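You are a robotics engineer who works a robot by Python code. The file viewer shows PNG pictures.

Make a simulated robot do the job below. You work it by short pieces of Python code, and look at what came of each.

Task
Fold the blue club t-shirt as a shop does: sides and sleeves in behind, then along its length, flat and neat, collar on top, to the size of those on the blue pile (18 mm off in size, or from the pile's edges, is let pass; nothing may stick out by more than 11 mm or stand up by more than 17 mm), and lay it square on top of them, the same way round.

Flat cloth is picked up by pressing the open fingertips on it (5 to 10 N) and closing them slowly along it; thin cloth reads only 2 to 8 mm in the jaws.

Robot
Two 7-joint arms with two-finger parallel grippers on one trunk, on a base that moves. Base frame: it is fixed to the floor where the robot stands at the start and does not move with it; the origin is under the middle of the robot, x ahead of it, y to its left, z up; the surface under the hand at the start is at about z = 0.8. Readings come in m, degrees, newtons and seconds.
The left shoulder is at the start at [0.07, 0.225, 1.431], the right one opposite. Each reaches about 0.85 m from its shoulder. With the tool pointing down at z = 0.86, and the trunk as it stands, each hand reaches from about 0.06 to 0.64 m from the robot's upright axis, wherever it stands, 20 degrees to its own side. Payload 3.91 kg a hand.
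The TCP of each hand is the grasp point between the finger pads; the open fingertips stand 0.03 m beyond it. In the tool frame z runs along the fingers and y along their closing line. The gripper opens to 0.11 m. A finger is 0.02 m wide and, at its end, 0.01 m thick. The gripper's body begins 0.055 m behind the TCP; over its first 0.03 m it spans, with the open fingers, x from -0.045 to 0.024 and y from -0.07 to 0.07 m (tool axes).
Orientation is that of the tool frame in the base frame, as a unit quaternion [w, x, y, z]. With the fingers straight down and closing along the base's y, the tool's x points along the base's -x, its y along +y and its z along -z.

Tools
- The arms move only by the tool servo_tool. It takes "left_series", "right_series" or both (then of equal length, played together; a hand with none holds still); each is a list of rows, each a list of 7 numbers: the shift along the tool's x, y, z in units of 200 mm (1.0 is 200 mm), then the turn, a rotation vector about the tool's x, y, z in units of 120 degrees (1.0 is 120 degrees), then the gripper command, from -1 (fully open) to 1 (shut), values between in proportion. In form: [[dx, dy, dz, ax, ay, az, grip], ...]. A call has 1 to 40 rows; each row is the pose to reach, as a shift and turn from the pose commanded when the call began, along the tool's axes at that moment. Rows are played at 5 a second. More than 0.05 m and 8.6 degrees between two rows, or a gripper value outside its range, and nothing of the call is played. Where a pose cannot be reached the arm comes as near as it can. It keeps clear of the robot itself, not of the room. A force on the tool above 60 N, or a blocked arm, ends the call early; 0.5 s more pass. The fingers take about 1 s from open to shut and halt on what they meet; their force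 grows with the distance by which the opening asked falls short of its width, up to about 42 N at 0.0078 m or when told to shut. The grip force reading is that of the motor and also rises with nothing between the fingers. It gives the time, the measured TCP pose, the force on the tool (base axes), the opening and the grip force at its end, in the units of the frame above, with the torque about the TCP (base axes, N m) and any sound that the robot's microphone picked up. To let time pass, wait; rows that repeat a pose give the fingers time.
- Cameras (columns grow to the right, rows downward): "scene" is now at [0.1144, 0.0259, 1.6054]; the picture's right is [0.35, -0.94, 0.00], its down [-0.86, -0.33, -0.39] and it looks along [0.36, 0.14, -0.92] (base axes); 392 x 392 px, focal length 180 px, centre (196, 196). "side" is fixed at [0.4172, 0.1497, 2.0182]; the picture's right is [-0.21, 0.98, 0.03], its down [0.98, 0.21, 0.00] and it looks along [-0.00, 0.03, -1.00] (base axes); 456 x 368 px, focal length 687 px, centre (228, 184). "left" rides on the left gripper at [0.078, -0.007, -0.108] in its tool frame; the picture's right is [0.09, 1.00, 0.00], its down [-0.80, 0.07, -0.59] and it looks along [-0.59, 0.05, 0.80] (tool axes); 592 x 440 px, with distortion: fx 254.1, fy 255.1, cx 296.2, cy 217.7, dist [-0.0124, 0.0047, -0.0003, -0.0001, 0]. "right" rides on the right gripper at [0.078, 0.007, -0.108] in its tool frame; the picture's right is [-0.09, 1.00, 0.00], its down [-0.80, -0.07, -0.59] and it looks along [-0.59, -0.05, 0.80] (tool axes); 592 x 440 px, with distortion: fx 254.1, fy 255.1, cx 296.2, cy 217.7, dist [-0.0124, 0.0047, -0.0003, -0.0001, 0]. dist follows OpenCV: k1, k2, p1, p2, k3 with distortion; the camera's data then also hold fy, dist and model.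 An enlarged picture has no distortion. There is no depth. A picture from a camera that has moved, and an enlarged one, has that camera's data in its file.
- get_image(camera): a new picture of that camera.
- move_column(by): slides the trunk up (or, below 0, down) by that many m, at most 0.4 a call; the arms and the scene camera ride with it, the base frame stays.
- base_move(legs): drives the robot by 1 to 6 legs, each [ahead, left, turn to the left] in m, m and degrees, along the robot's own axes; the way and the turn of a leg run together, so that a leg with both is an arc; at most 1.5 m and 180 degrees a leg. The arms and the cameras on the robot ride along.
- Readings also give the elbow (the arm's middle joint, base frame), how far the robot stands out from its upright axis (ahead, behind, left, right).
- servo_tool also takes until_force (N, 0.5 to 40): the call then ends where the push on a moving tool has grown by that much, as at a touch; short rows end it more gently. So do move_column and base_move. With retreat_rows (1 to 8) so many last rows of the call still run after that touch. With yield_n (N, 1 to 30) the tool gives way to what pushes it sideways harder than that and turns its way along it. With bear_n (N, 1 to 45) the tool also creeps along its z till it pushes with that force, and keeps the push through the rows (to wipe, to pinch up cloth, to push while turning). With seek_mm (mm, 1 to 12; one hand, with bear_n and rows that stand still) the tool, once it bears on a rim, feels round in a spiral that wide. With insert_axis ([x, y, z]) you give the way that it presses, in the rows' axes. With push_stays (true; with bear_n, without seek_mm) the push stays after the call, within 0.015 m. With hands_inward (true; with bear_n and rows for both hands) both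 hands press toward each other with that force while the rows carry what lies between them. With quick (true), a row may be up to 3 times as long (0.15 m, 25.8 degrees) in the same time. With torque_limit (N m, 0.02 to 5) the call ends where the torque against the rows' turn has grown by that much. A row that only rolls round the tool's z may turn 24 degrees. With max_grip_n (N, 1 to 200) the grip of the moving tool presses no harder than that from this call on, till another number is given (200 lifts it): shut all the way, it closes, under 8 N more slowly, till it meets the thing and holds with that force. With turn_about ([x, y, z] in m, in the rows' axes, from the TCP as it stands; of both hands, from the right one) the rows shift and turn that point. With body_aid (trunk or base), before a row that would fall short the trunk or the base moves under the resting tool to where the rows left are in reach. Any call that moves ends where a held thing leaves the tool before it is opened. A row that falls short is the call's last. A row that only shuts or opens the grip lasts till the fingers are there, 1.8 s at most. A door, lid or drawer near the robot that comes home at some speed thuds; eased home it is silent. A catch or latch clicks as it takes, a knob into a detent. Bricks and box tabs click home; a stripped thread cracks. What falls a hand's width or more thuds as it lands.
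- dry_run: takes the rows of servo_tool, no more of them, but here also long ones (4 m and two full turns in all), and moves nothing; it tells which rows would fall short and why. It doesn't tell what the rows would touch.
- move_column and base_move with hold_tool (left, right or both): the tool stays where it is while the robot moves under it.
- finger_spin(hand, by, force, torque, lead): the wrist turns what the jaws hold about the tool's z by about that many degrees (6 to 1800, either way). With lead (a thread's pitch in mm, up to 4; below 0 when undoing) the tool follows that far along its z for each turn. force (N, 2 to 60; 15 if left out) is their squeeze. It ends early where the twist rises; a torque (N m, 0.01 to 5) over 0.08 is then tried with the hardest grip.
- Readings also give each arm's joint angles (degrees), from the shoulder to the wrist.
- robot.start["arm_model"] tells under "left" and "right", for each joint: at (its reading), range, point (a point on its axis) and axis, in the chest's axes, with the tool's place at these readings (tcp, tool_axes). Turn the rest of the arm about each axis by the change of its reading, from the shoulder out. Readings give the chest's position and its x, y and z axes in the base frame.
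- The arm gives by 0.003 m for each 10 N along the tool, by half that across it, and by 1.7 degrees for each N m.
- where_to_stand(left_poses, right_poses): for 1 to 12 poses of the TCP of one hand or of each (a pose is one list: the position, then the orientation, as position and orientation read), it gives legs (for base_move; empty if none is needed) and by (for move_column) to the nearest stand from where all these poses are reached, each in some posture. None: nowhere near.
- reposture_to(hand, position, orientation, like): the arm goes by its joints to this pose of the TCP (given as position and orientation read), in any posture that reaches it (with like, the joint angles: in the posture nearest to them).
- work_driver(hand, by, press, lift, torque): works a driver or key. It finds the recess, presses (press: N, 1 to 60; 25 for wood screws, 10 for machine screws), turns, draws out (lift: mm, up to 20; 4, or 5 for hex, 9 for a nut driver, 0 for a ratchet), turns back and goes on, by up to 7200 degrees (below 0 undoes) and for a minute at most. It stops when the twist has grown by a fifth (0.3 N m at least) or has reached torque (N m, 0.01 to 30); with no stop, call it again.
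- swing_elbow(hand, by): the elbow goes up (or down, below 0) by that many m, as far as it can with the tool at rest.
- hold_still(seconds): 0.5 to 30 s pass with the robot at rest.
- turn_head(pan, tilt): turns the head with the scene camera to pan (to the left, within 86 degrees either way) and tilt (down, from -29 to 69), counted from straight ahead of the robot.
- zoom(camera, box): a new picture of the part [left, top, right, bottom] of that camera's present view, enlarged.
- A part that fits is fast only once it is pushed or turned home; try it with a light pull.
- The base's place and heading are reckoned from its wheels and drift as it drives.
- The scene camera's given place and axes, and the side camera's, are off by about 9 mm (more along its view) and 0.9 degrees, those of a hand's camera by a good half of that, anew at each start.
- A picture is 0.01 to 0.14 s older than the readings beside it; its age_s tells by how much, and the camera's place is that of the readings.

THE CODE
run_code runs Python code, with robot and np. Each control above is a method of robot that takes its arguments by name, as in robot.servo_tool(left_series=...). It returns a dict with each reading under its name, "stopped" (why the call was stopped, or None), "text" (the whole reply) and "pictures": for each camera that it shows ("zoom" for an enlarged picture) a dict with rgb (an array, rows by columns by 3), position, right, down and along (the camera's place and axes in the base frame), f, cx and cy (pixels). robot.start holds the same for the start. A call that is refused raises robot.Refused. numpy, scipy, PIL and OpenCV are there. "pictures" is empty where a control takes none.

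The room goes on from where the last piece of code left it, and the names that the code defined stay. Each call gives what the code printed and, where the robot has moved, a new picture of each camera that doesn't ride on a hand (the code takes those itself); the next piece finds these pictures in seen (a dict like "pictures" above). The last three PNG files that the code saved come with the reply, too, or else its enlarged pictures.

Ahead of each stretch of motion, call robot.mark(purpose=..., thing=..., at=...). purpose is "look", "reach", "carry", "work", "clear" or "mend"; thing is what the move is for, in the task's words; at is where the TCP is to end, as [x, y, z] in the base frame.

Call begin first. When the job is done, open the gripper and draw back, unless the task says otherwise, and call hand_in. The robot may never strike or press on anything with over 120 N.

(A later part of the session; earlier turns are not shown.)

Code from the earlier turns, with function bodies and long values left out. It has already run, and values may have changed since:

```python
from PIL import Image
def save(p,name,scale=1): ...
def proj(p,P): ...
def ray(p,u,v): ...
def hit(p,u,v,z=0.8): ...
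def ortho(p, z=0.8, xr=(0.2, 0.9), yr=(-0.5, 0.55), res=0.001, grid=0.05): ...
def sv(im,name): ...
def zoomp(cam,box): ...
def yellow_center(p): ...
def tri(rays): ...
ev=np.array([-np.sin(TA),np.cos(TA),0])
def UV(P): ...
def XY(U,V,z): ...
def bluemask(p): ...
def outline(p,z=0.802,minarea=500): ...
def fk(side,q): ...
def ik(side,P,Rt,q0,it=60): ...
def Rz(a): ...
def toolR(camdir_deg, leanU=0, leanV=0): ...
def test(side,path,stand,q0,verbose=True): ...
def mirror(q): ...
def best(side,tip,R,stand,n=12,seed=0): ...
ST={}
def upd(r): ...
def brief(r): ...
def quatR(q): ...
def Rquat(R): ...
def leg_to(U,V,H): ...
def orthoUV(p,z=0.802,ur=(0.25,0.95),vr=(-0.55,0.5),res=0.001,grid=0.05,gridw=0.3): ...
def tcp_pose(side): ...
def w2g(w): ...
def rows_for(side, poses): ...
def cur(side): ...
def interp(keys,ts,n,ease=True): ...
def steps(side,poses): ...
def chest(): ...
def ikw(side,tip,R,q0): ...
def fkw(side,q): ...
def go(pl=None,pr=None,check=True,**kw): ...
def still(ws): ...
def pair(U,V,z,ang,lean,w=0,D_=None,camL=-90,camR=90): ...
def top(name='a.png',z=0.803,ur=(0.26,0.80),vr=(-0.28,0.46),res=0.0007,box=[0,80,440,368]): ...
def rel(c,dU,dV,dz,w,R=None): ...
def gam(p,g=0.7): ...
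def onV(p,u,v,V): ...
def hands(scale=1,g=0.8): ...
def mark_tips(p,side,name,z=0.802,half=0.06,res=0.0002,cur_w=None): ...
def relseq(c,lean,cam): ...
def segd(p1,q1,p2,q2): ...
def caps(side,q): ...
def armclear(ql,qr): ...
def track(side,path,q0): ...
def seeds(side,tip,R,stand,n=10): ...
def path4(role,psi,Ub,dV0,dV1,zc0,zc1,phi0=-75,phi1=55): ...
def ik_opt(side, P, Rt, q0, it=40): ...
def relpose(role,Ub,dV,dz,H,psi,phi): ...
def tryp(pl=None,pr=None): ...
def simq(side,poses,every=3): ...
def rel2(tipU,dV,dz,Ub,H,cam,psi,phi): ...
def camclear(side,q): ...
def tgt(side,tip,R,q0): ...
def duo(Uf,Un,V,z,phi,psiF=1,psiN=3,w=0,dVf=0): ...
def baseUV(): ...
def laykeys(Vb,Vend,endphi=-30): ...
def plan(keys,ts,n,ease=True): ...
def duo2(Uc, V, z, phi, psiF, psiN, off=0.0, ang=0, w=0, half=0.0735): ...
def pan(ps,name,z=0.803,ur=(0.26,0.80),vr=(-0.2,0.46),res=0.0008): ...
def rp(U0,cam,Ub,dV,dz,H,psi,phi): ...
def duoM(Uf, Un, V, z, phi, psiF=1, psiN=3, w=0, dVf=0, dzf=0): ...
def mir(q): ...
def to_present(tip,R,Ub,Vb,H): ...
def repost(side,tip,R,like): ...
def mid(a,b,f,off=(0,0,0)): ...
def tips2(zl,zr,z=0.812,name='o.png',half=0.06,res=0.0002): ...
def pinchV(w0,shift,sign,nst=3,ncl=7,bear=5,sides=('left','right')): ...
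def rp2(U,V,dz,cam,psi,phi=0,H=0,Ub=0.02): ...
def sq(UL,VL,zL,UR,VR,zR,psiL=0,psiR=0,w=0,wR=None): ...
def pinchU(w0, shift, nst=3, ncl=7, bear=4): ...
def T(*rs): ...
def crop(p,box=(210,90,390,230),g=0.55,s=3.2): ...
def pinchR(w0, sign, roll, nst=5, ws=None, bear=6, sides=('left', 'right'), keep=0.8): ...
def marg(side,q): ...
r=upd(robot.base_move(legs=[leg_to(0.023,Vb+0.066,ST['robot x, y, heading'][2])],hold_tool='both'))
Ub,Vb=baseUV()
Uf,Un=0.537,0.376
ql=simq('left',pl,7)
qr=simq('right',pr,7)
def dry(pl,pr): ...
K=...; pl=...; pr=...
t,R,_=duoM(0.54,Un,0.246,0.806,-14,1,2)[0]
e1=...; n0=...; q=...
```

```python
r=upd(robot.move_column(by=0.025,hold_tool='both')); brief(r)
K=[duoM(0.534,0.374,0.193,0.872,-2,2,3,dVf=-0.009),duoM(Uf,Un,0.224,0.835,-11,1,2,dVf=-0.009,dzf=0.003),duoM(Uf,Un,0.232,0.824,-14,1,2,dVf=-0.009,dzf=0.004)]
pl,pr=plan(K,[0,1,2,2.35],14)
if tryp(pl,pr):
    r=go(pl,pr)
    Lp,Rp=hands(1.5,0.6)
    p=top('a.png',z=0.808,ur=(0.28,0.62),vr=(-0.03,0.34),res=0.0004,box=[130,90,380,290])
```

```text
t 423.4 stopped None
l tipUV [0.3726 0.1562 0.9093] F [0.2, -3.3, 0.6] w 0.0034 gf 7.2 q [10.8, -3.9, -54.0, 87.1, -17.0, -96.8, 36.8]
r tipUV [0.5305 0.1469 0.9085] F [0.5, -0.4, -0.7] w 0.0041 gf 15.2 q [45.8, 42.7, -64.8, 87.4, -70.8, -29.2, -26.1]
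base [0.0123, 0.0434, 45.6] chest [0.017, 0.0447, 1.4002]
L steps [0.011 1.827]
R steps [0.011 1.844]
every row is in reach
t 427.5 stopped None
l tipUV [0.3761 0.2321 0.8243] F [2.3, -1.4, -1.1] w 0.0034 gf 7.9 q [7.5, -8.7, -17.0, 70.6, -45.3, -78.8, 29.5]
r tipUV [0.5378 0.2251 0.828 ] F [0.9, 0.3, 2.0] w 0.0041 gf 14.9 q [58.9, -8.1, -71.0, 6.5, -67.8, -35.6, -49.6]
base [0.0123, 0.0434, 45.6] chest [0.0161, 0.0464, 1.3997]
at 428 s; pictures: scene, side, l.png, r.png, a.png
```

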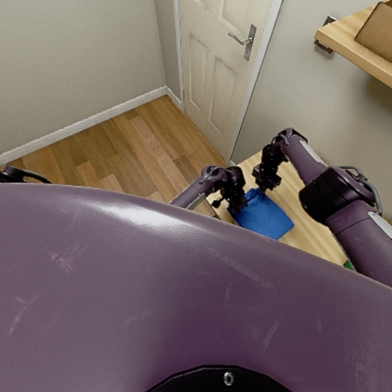

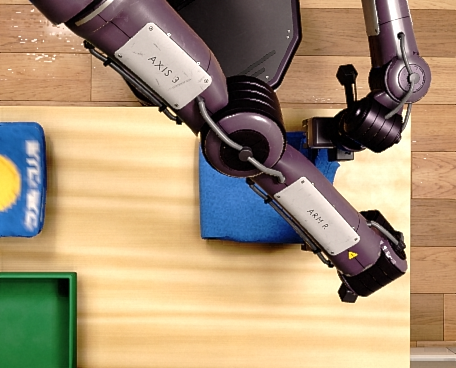

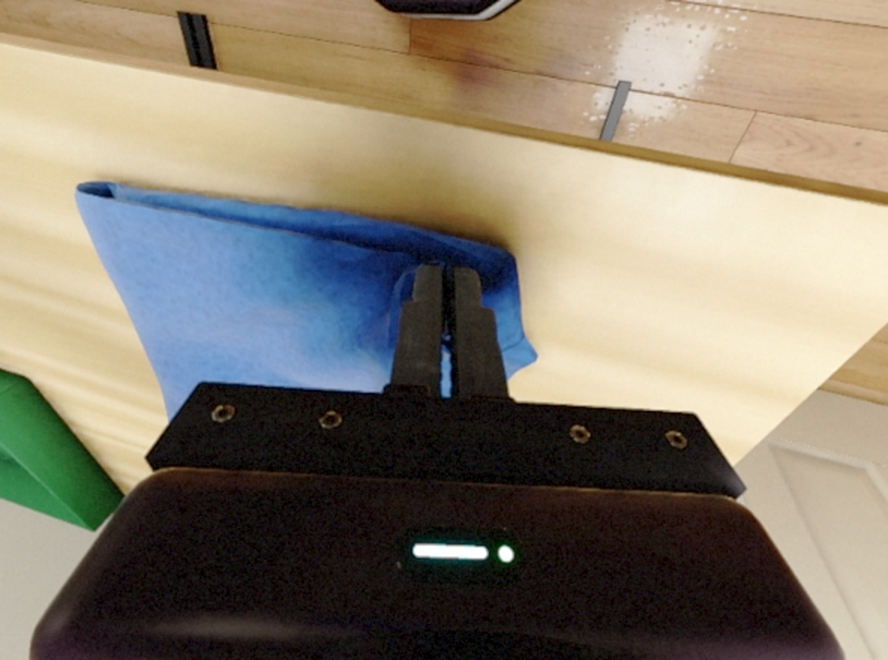

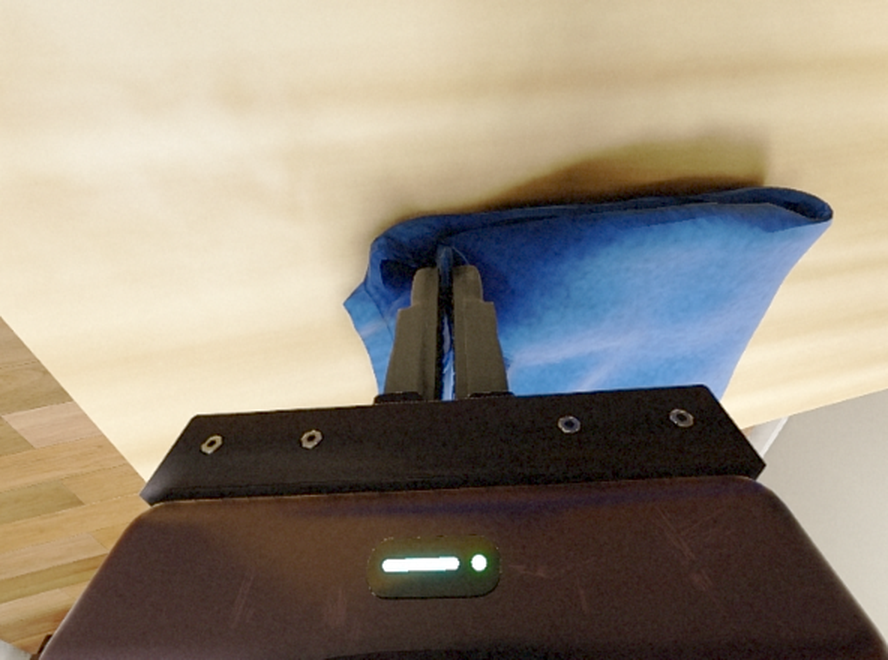

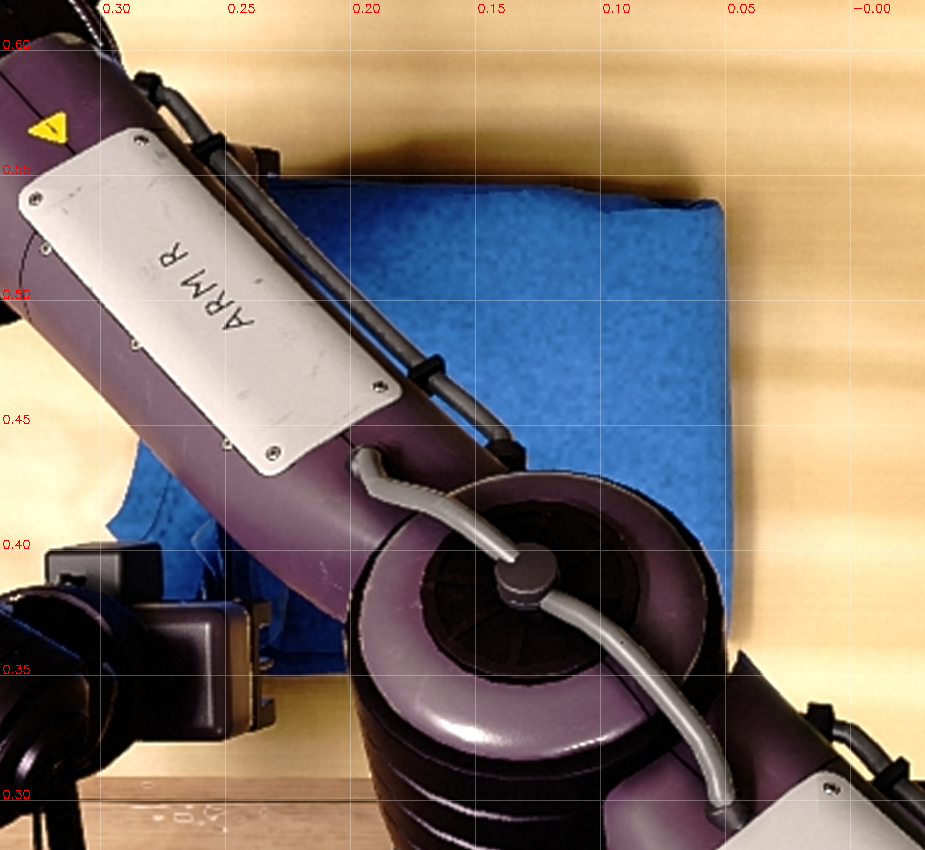

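```python
zl=zoomp('left',[210,120,390,260]); zr=zoomp('right',[200,110,380,250]); zs=zoomp('scene',[215,165,300,245])
save(gam(zs,0.55),'s.png',2.3)
Image.fromarray(np.hstack([gam(zl,0.45)['rgb'],gam(zr,0.45)['rgb']]).astype(np.uint8)).save('a.png')
tips2(gam(zl,0.55),gam(zr,0.55),z=0.805)
```

```text
at 428 s; pictures: s.png, a.png, o.png
```

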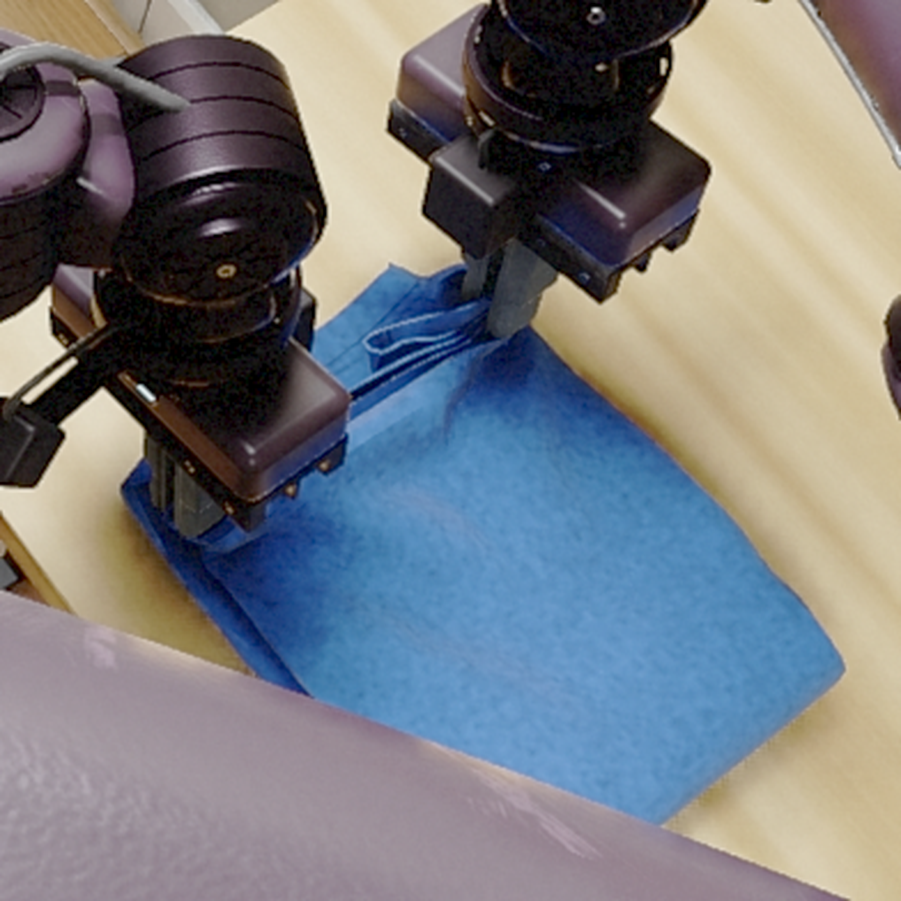

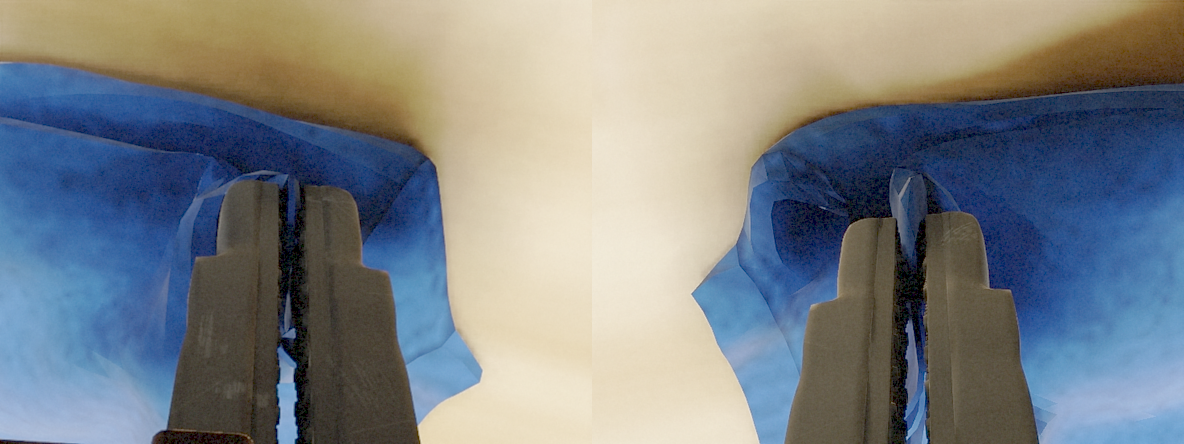

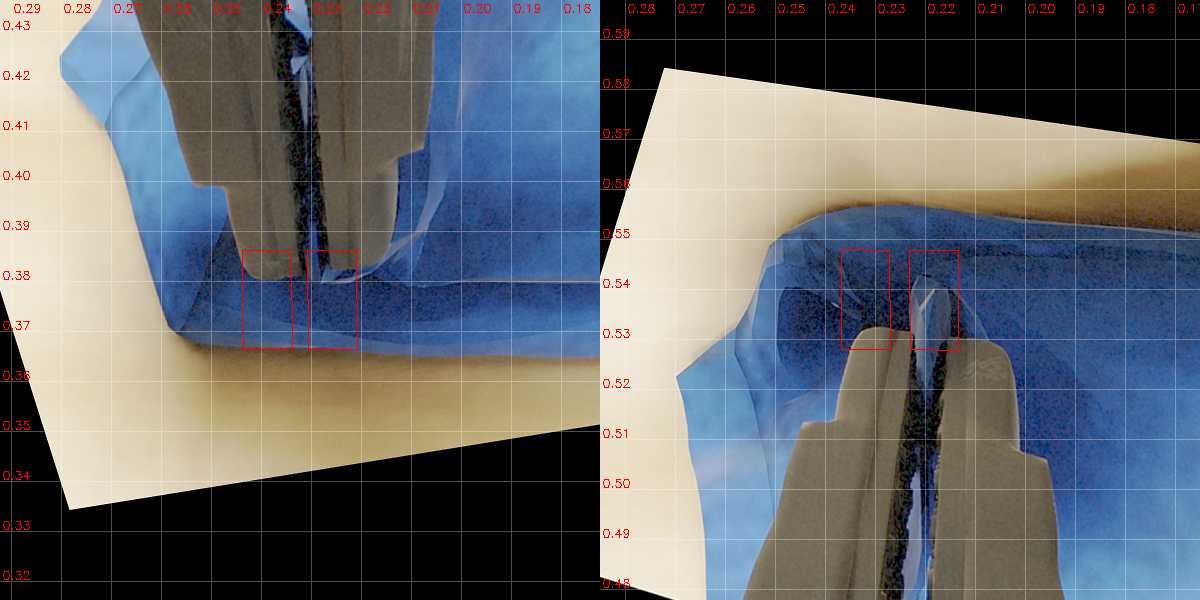

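```python
def byinner(U,Vi,zi,w,phi,psi,cam,sign=-1):
    R=toolR(cam,psi,phi); y=R[:,1]*np.sign(R[:,1]@ev)*sign
    return (XY(U,Vi,zi)-y*max(w,0.004)/2,R,w)
def both(Vn,zn,Vf,zf,w,phi,Un=0.375,Uf=0.543): return (byinner(Un,Vn,zn,w,phi,2,180),byinner(Uf,Vf,zf,w+0.001,phi,1,0))
seq=[both(0.2305,0.8245,0.2235,0.829,0.004,-14,0.376,0.538),both(0.2305,0.8245,0.2235,0.830,0.012,-14,0.376,0.538),both(0.231,0.8245,0.224,0.831,0.020,-14,0.376,0.539),both(0.232,0.8245,0.225,0.832,0.028,-14,0.376,0.540),
     both(0.233,0.8245,0.226,0.832,0.035,-14.5,0.3755,0.541),both(0.234,0.8235,0.227,0.830,0.035,-15,0.375,0.542),both(0.235,0.821,0.228,0.826,0.035,-15),both(0.235,0.818,0.228,0.821,0.035,-15),both(0.235,0.816,0.228,0.817,0.035,-15)]
pl=[s[0] for s in seq]; pr=[s[1] for s in seq]
pl[0]=(pl[0][0],pl[0][1],0.012); pr[0]=(pr[0][0],pr[0][1],0.012)
ext=[both(0.235,0.809,0.228,0.809,0.035,-15),both(0.235,0.809,0.228,0.809,0.022,-19),both(0.235,0.809,0.228,0.809,0.005,-19)]
print(dry(pl+[e[0] for e in ext],pr+[e[1] for e in ext]))
print(np.round(UV(pl[-1][0]),4),np.round(UV(pr[-1][0]),4))
qr=simq('right',pr+[e[1] for e in ext],2)
```

```text
every row is in reach
[0.375  0.2519 0.8115] [0.543  0.2454 0.8123]
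r 2 [ 58.  -9. -57.   4. -61. -48. -61.] 0.0001
r 4 [ 57.  -9. -48.   4. -54. -55. -69.] 0.0001
r 6 [ 56. -10. -39.   4. -44. -62. -80.] 0.0001
r 8 [ 54. -10. -36.   4. -36. -65. -88.] 0.0001
r 10 [ 52. -10. -31.   6. -25. -67. -99.] 0.0001
r 12 [  52.  -11.  -32.    4.  -23.  -70. -101.] 0.0001
at 428 s; pictures: scene, side
```

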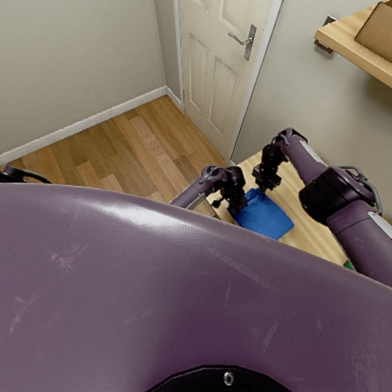

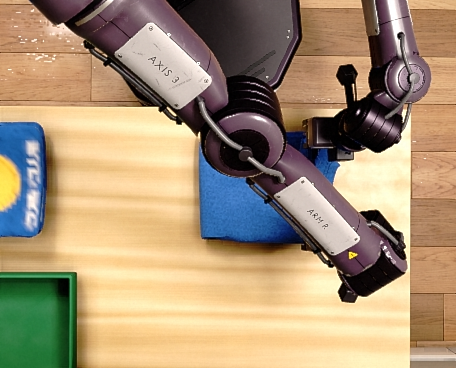

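```python
print(np.round(UV(np.array(ST['right_elbow'])),3))
t,R,_=cur('right'); q,e1,e2=ikw('right',t,R,[36,0,-28,38,-47,-80,-82]); print(np.round(q),np.round(UV(fkw('right',q)[2][3]),3))
robot.mark(purpose='reach',thing='shoulders and hem of the folded blue club t-shirt',at=[float(v) for v in XY(0.375,0.258,0.835)])
r=upd(robot.swing_elbow(hand='right',by=-0.04)); brief(r); print(np.round(UV(np.array(ST['right_elbow'])),3)); print(r['text'][:200])
```

```text
[0.383 0.082 1.253]
[ 39.  -1. -28.  35. -44. -79. -83.] [0.369 0.011 1.178]
t 428.9 stopped None
l tipUV [0.3761 0.2317 0.8244] F [2.7, -2.0, 0.4] w 0.0034 gf 7.7 q [7.6, -8.6, -17.2, 70.4, -45.1, -78.6, 29.4]
r tipUV [0.5377 0.2232 0.8284] F [0.4, 0.5, 1.5] w 0.0041 gf 15.0 q [48.9, -0.2, -43.4, 24.0, -62.5, -63.5, -60.7]
base [0.0123, 0.0434, 45.6] chest [0.0162, 0.0459, 1.4008]
[0.391 0.032 1.215]
time_s: 428.9
left_position: [0.317, 0.312, 0.8535]
left_orientation: [0.029, -0.106, 0.987, -0.119]
left_ft_force: [2.7, -2.0, 0.4]
left_moment: [0.3, 0.36, -0.04]
left_gripper_width: 0.0034
left_gra
at 429 s; pictures: scene, side
```

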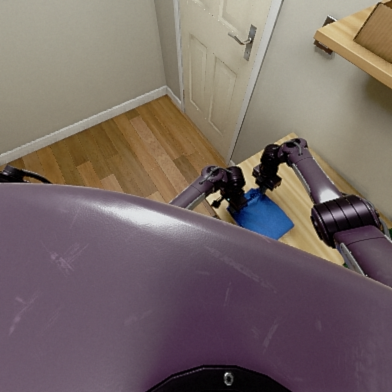

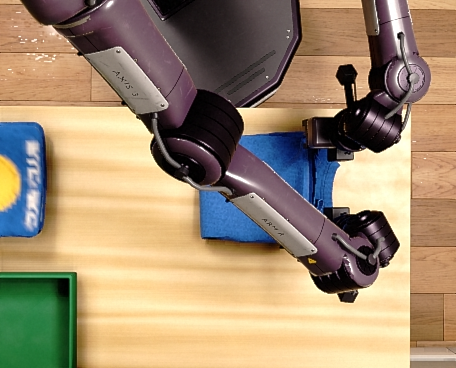

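```python
qr=simq('right',pr+[e[1] for e in ext],3)
zs=zoomp('side',[270,125,360,225]); save(gam(zs,0.7),'s.png',2.2)
```

```text
r 3 [ 52.  -4. -42.  16. -56. -63. -68.] 0.0
r 6 [ 54.  -9. -38.   7. -43. -65. -81.] 0.0001
r 9 [ 53. -10. -34.   6. -31. -66. -93.] 0.0001
r 12 [  52.  -11.  -31.    4.  -21.  -70. -103.] 0.0001
at 429 s; pictures: s.png
```

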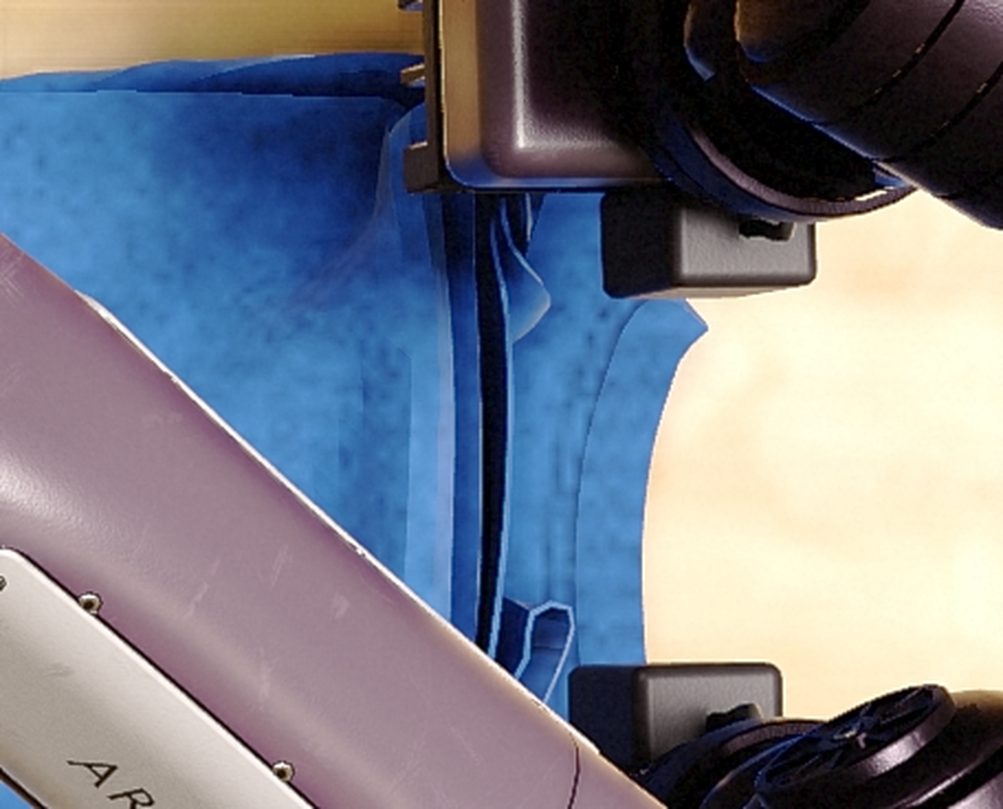

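```python
r=upd(robot.swing_elbow(hand='right',by=-0.05)); brief(r)
qr=simq('right',pr+[e[1] for e in ext],3)
t=dry(pl+[e[0] for e in ext],pr+[e[1] for e in ext]); print(t)
if 'every row' in t:
    r=go(pl,pr)
    zl=zoomp('left',[210,110,390,250]); zr=zoomp('right',[210,110,390,250]); zs=zoomp('side',[270,125,360,245])
    save(gam(zs,0.7),'s.png',2.2)
    Image.fromarray(np.hstack([gam(zl,0.45)['rgb'],gam(zr,0.45)['rgb']]).astype(np.uint8)).save('a.png')
    tips2(gam(zl,0.55),gam(zr,0.55),z=0.804)
```

```text
t 430.2 stopped None
l tipUV [0.376  0.2323 0.8243] F [2.4, -1.5, -0.8] w 0.0034 gf 7.5 q [7.6, -8.7, -17.0, 70.6, -45.2, -78.8, 29.5]
r tipUV [0.537  0.2233 0.8284] F [0.4, 0.6, 2.1] w 0.0041 gf 15.0 q [35.2, 0.0, -24.8, 41.4, -40.1, -82.9, -87.7]
base [0.0123, 0.0434, 45.6] chest [0.016, 0.0461, 1.3998]
r 3 [ 39.  -2. -26.  35. -37. -80. -90.] 0.0002
r 6 [ 44.  -5. -28.  26. -32. -78. -93.] 0.0
r 9 [ 46.  -7. -29.  18. -27. -73. -98.] 0.0
r 12 [  52.  -11.  -31.    4.  -22.  -70. -101.] 0.0001
every row is in reach
t 433.4 stopped None
l tipUV [0.3747 0.2517 0.8113] F [1.8, -0.9, 1.7] w 0.0343 gf 0.2 q [9.0, -7.7, -14.2, 67.3, -46.0, -76.3, 27.1]
r tipUV [0.5433 0.2456 0.8131] F [0.0, 1.5, 1.1] w 0.036 gf 0.1 q [44.1, -5.2, -29.3, 23.3, -30.4, -75.0, -94.5]
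base [0.0123, 0.0434, 45.6] chest [0.016, 0.0465, 1.3998]
at 433 s; pictures: scene, side, s.png, a.png, o.png
```

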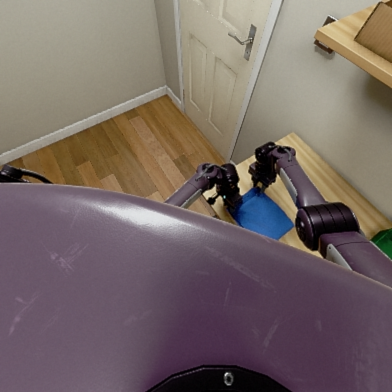

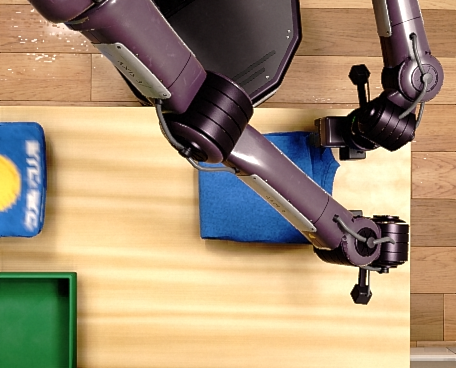

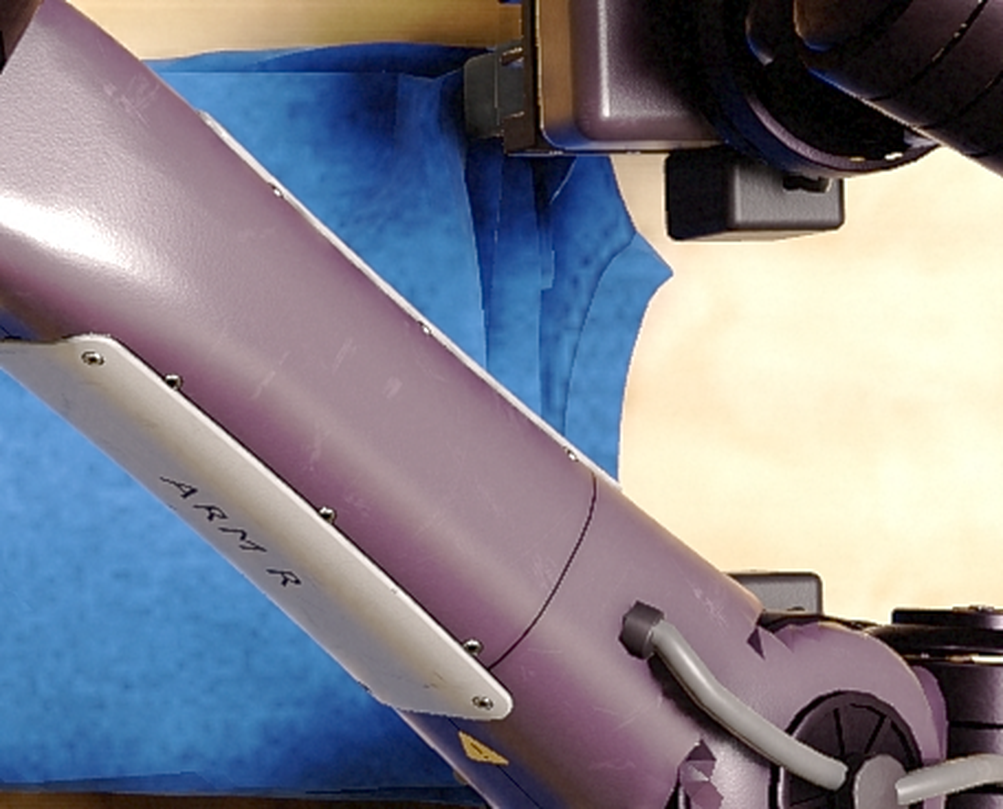

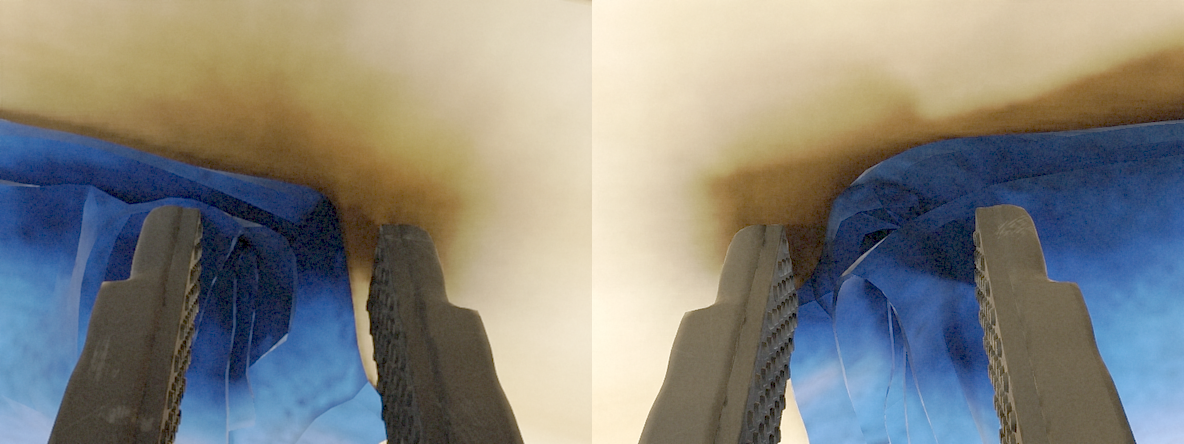

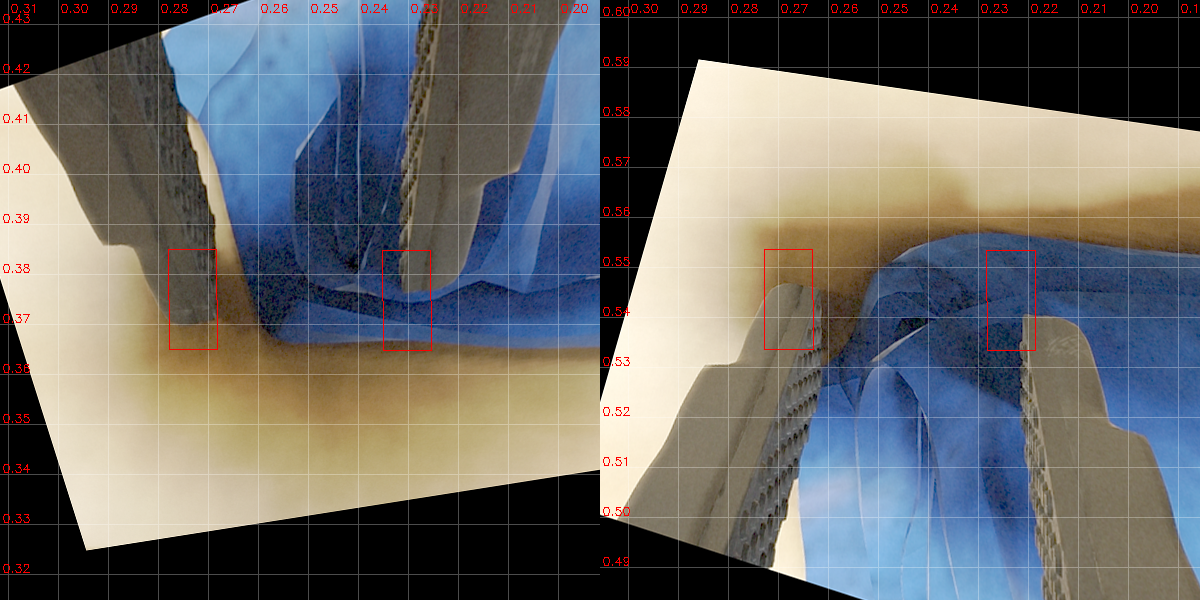

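```python
robot.mark(purpose='work',thing='shoulders and hem of the folded blue club t-shirt',at=[float(v) for v in XY(0.375,0.247,0.837)])
r=pinchR(0.035,-1,3,nst=8,ws=list(np.linspace(0.035,0,9)[1:])+[0,0],bear=7)
zl=zoomp('left',[210,110,390,250]); zr=zoomp('right',[210,110,390,250]); zs=zoomp('scene',[215,165,300,245])
save(gam(zs,0.55),'s.png',2.3)
save(gam(zl,0.45),'l.png',1.5); save(gam(zr,0.45),'r.png',1.5)
```

```text
t 441.9 stopped None
l tipUV [0.3755 0.2381 0.8068] F [2.6, 0.2, 7.2] w 0.0061 gf 11.4 q [9.3, -9.2, -12.4, 64.7, -46.8, -74.9, 26.1]
r tipUV [0.5427 0.233  0.808 ] F [-1.2, 1.0, 6.9] w 0.0048 gf 41.8 q [46.2, -6.5, -31.1, 17.6, -28.1, -74.6, -96.1]
base [0.0123, 0.0434, 45.6] chest [0.0145, 0.0459, 1.3999]
at 442 s; pictures: scene, side, s.png, l.png, r.png
```

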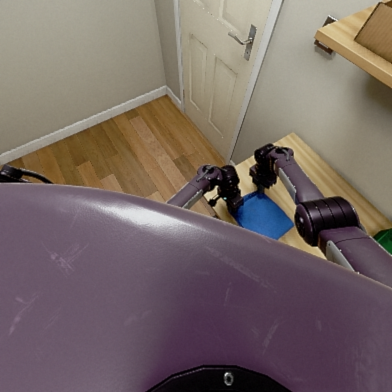

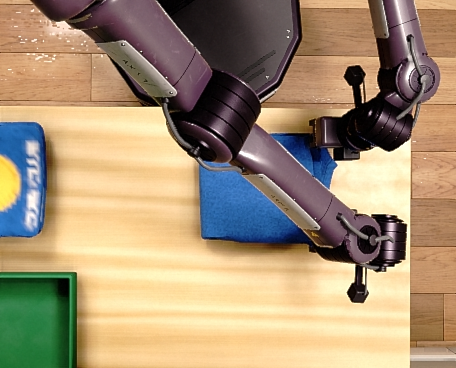

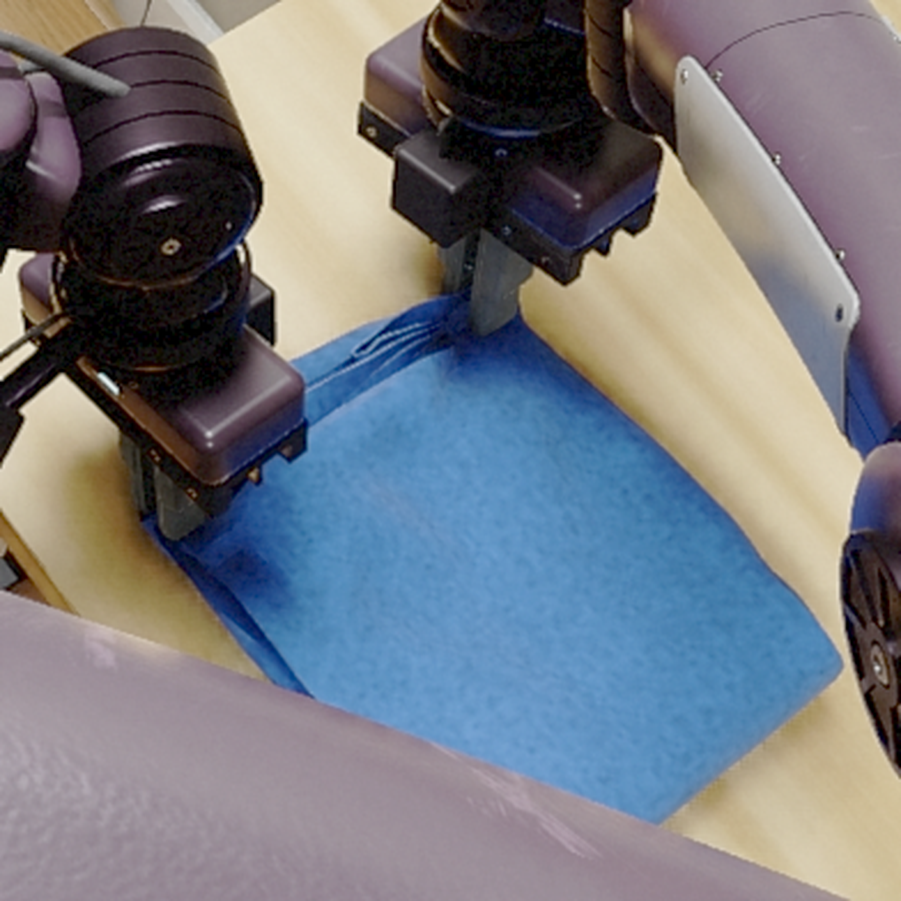

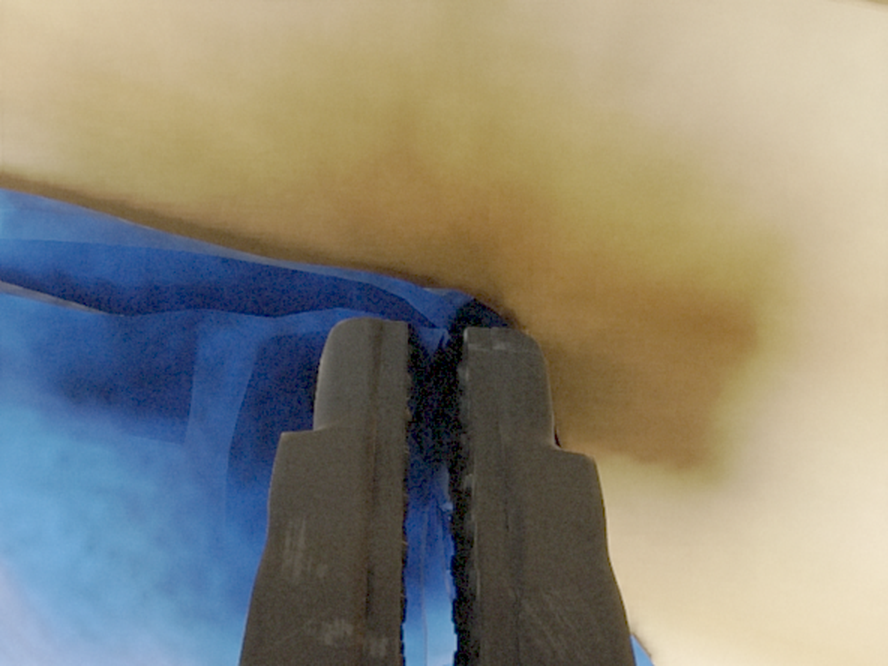

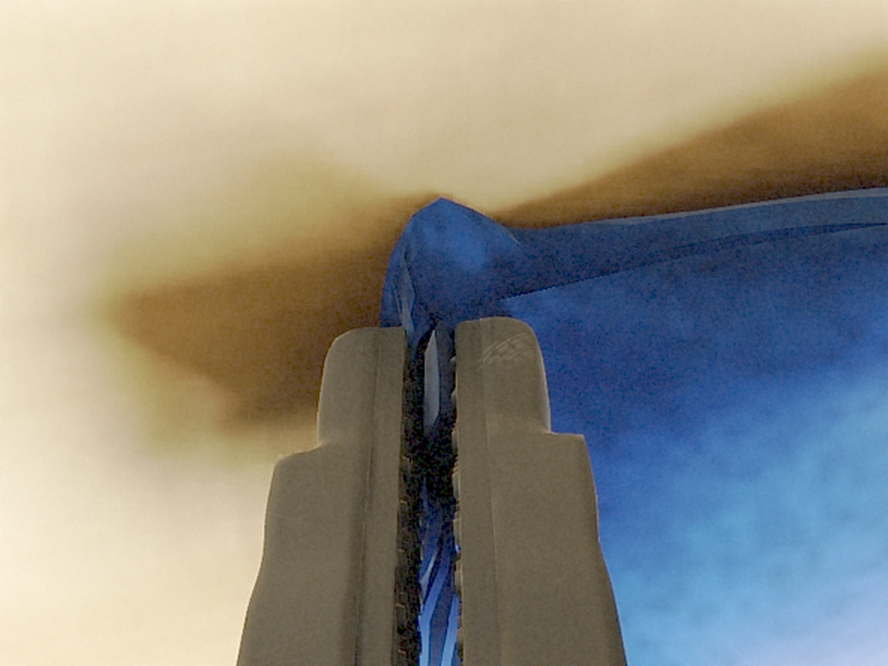

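```python
robot.mark(purpose='carry',thing='folded blue club t-shirt',at=[float(v) for v in XY(0.36,-0.44,0.91)])
print(ST['trunk travel left (down, up)'])
r=upd(robot.move_column(by=0.043)); brief(r)
zl=zoomp('left',[130,100,390,290]); zr=zoomp('right',[210,90,470,280]); zs=zoomp('scene',[215,165,300,245])
save(gam(zs,0.55),'s.png',2.3)
save(gam(zl,0.45),'l.png',1.6); save(gam(zr,0.45),'r.png',1.6)
```

```text
[-0.895, 0.045]
t 443.1 stopped None
l tipUV [0.3756 0.238  0.8463] F [0.3, -0.4, 1.2] w 0.0031 gf 41.9 q [9.1, -9.0, -12.7, 64.5, -46.2, -74.5, 25.7]
r tipUV [0.5431 0.2319 0.8477] F [-1.1, 1.4, 0.7] w 0.0048 gf 42.0 q [46.0, -6.3, -31.4, 17.6, -28.8, -74.1, -95.4]
base [0.0123, 0.0434, 45.6] chest [0.0165, 0.0472, 1.4428]
at 443 s; pictures: scene, side, s.png, l.png, r.png
```

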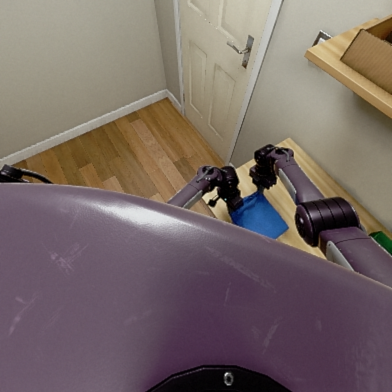

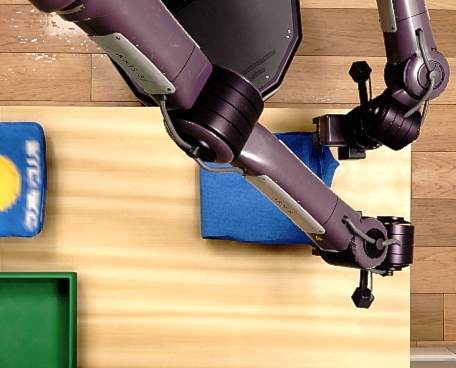

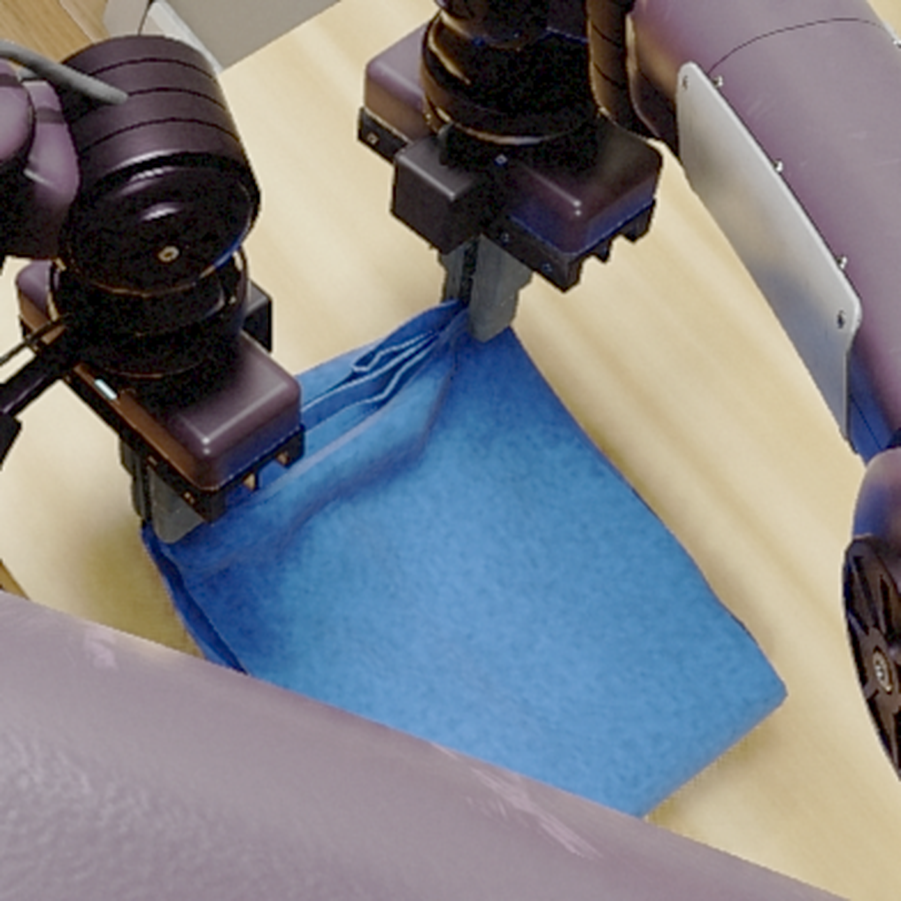

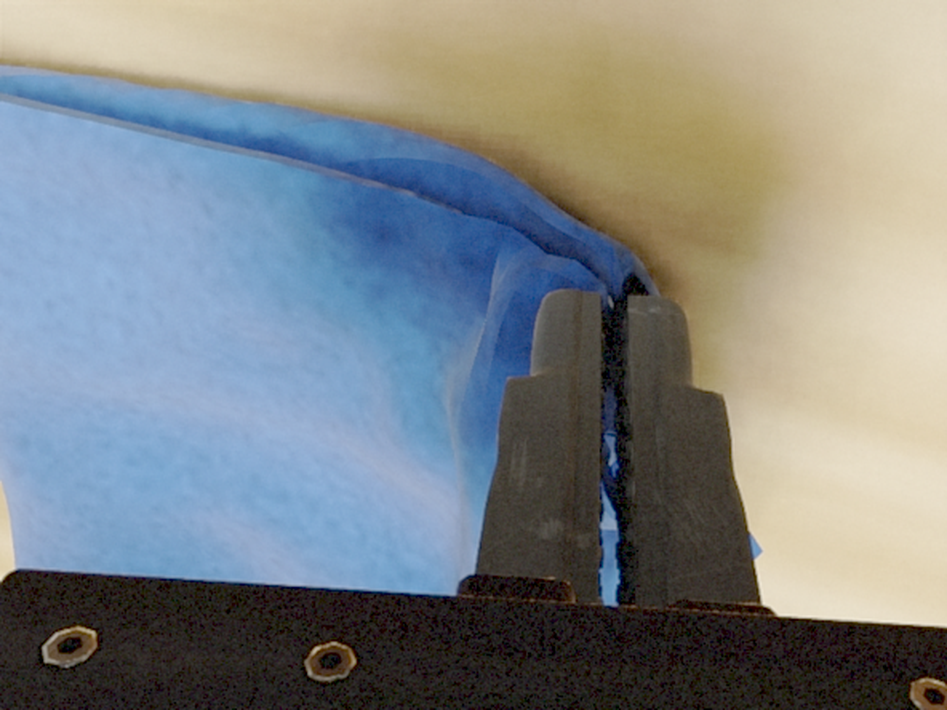

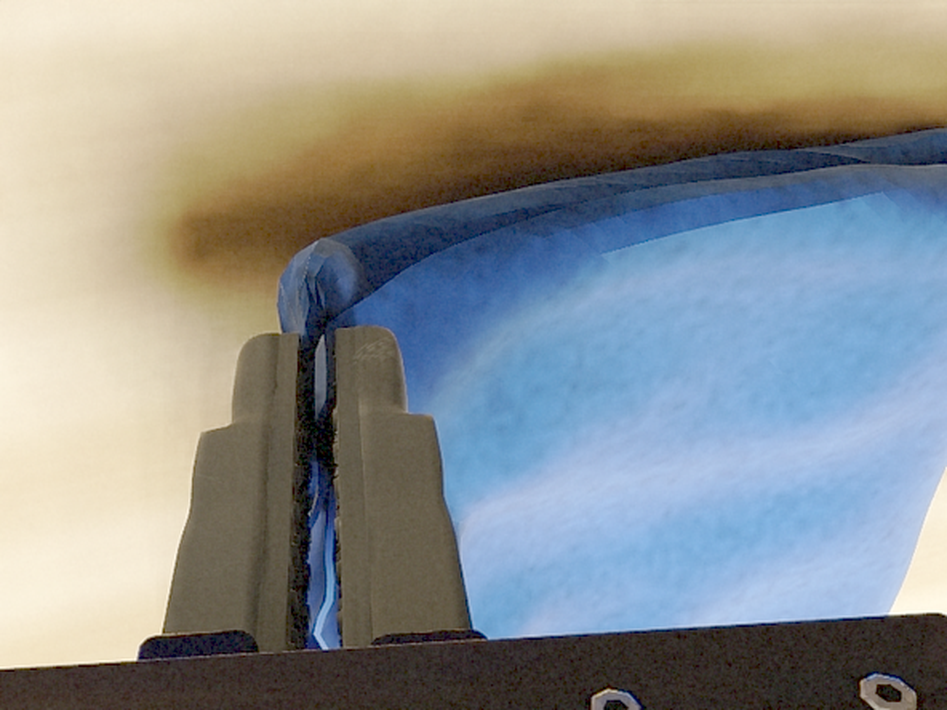

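```python
zl=zoomp('left',[240,140,340,215]); zs=zoomp('scene',[216,190,252,226]); zt=zoomp('side',[285,115,361,185])
save(gam(zs,0.45),'s.png',2.2)
save(gam(zl,0.35),'l.png',1.6); save(gam(zt,0.55),'t.png',2)
```

```text
at 443 s; pictures: s.png, l.png, t.png
```

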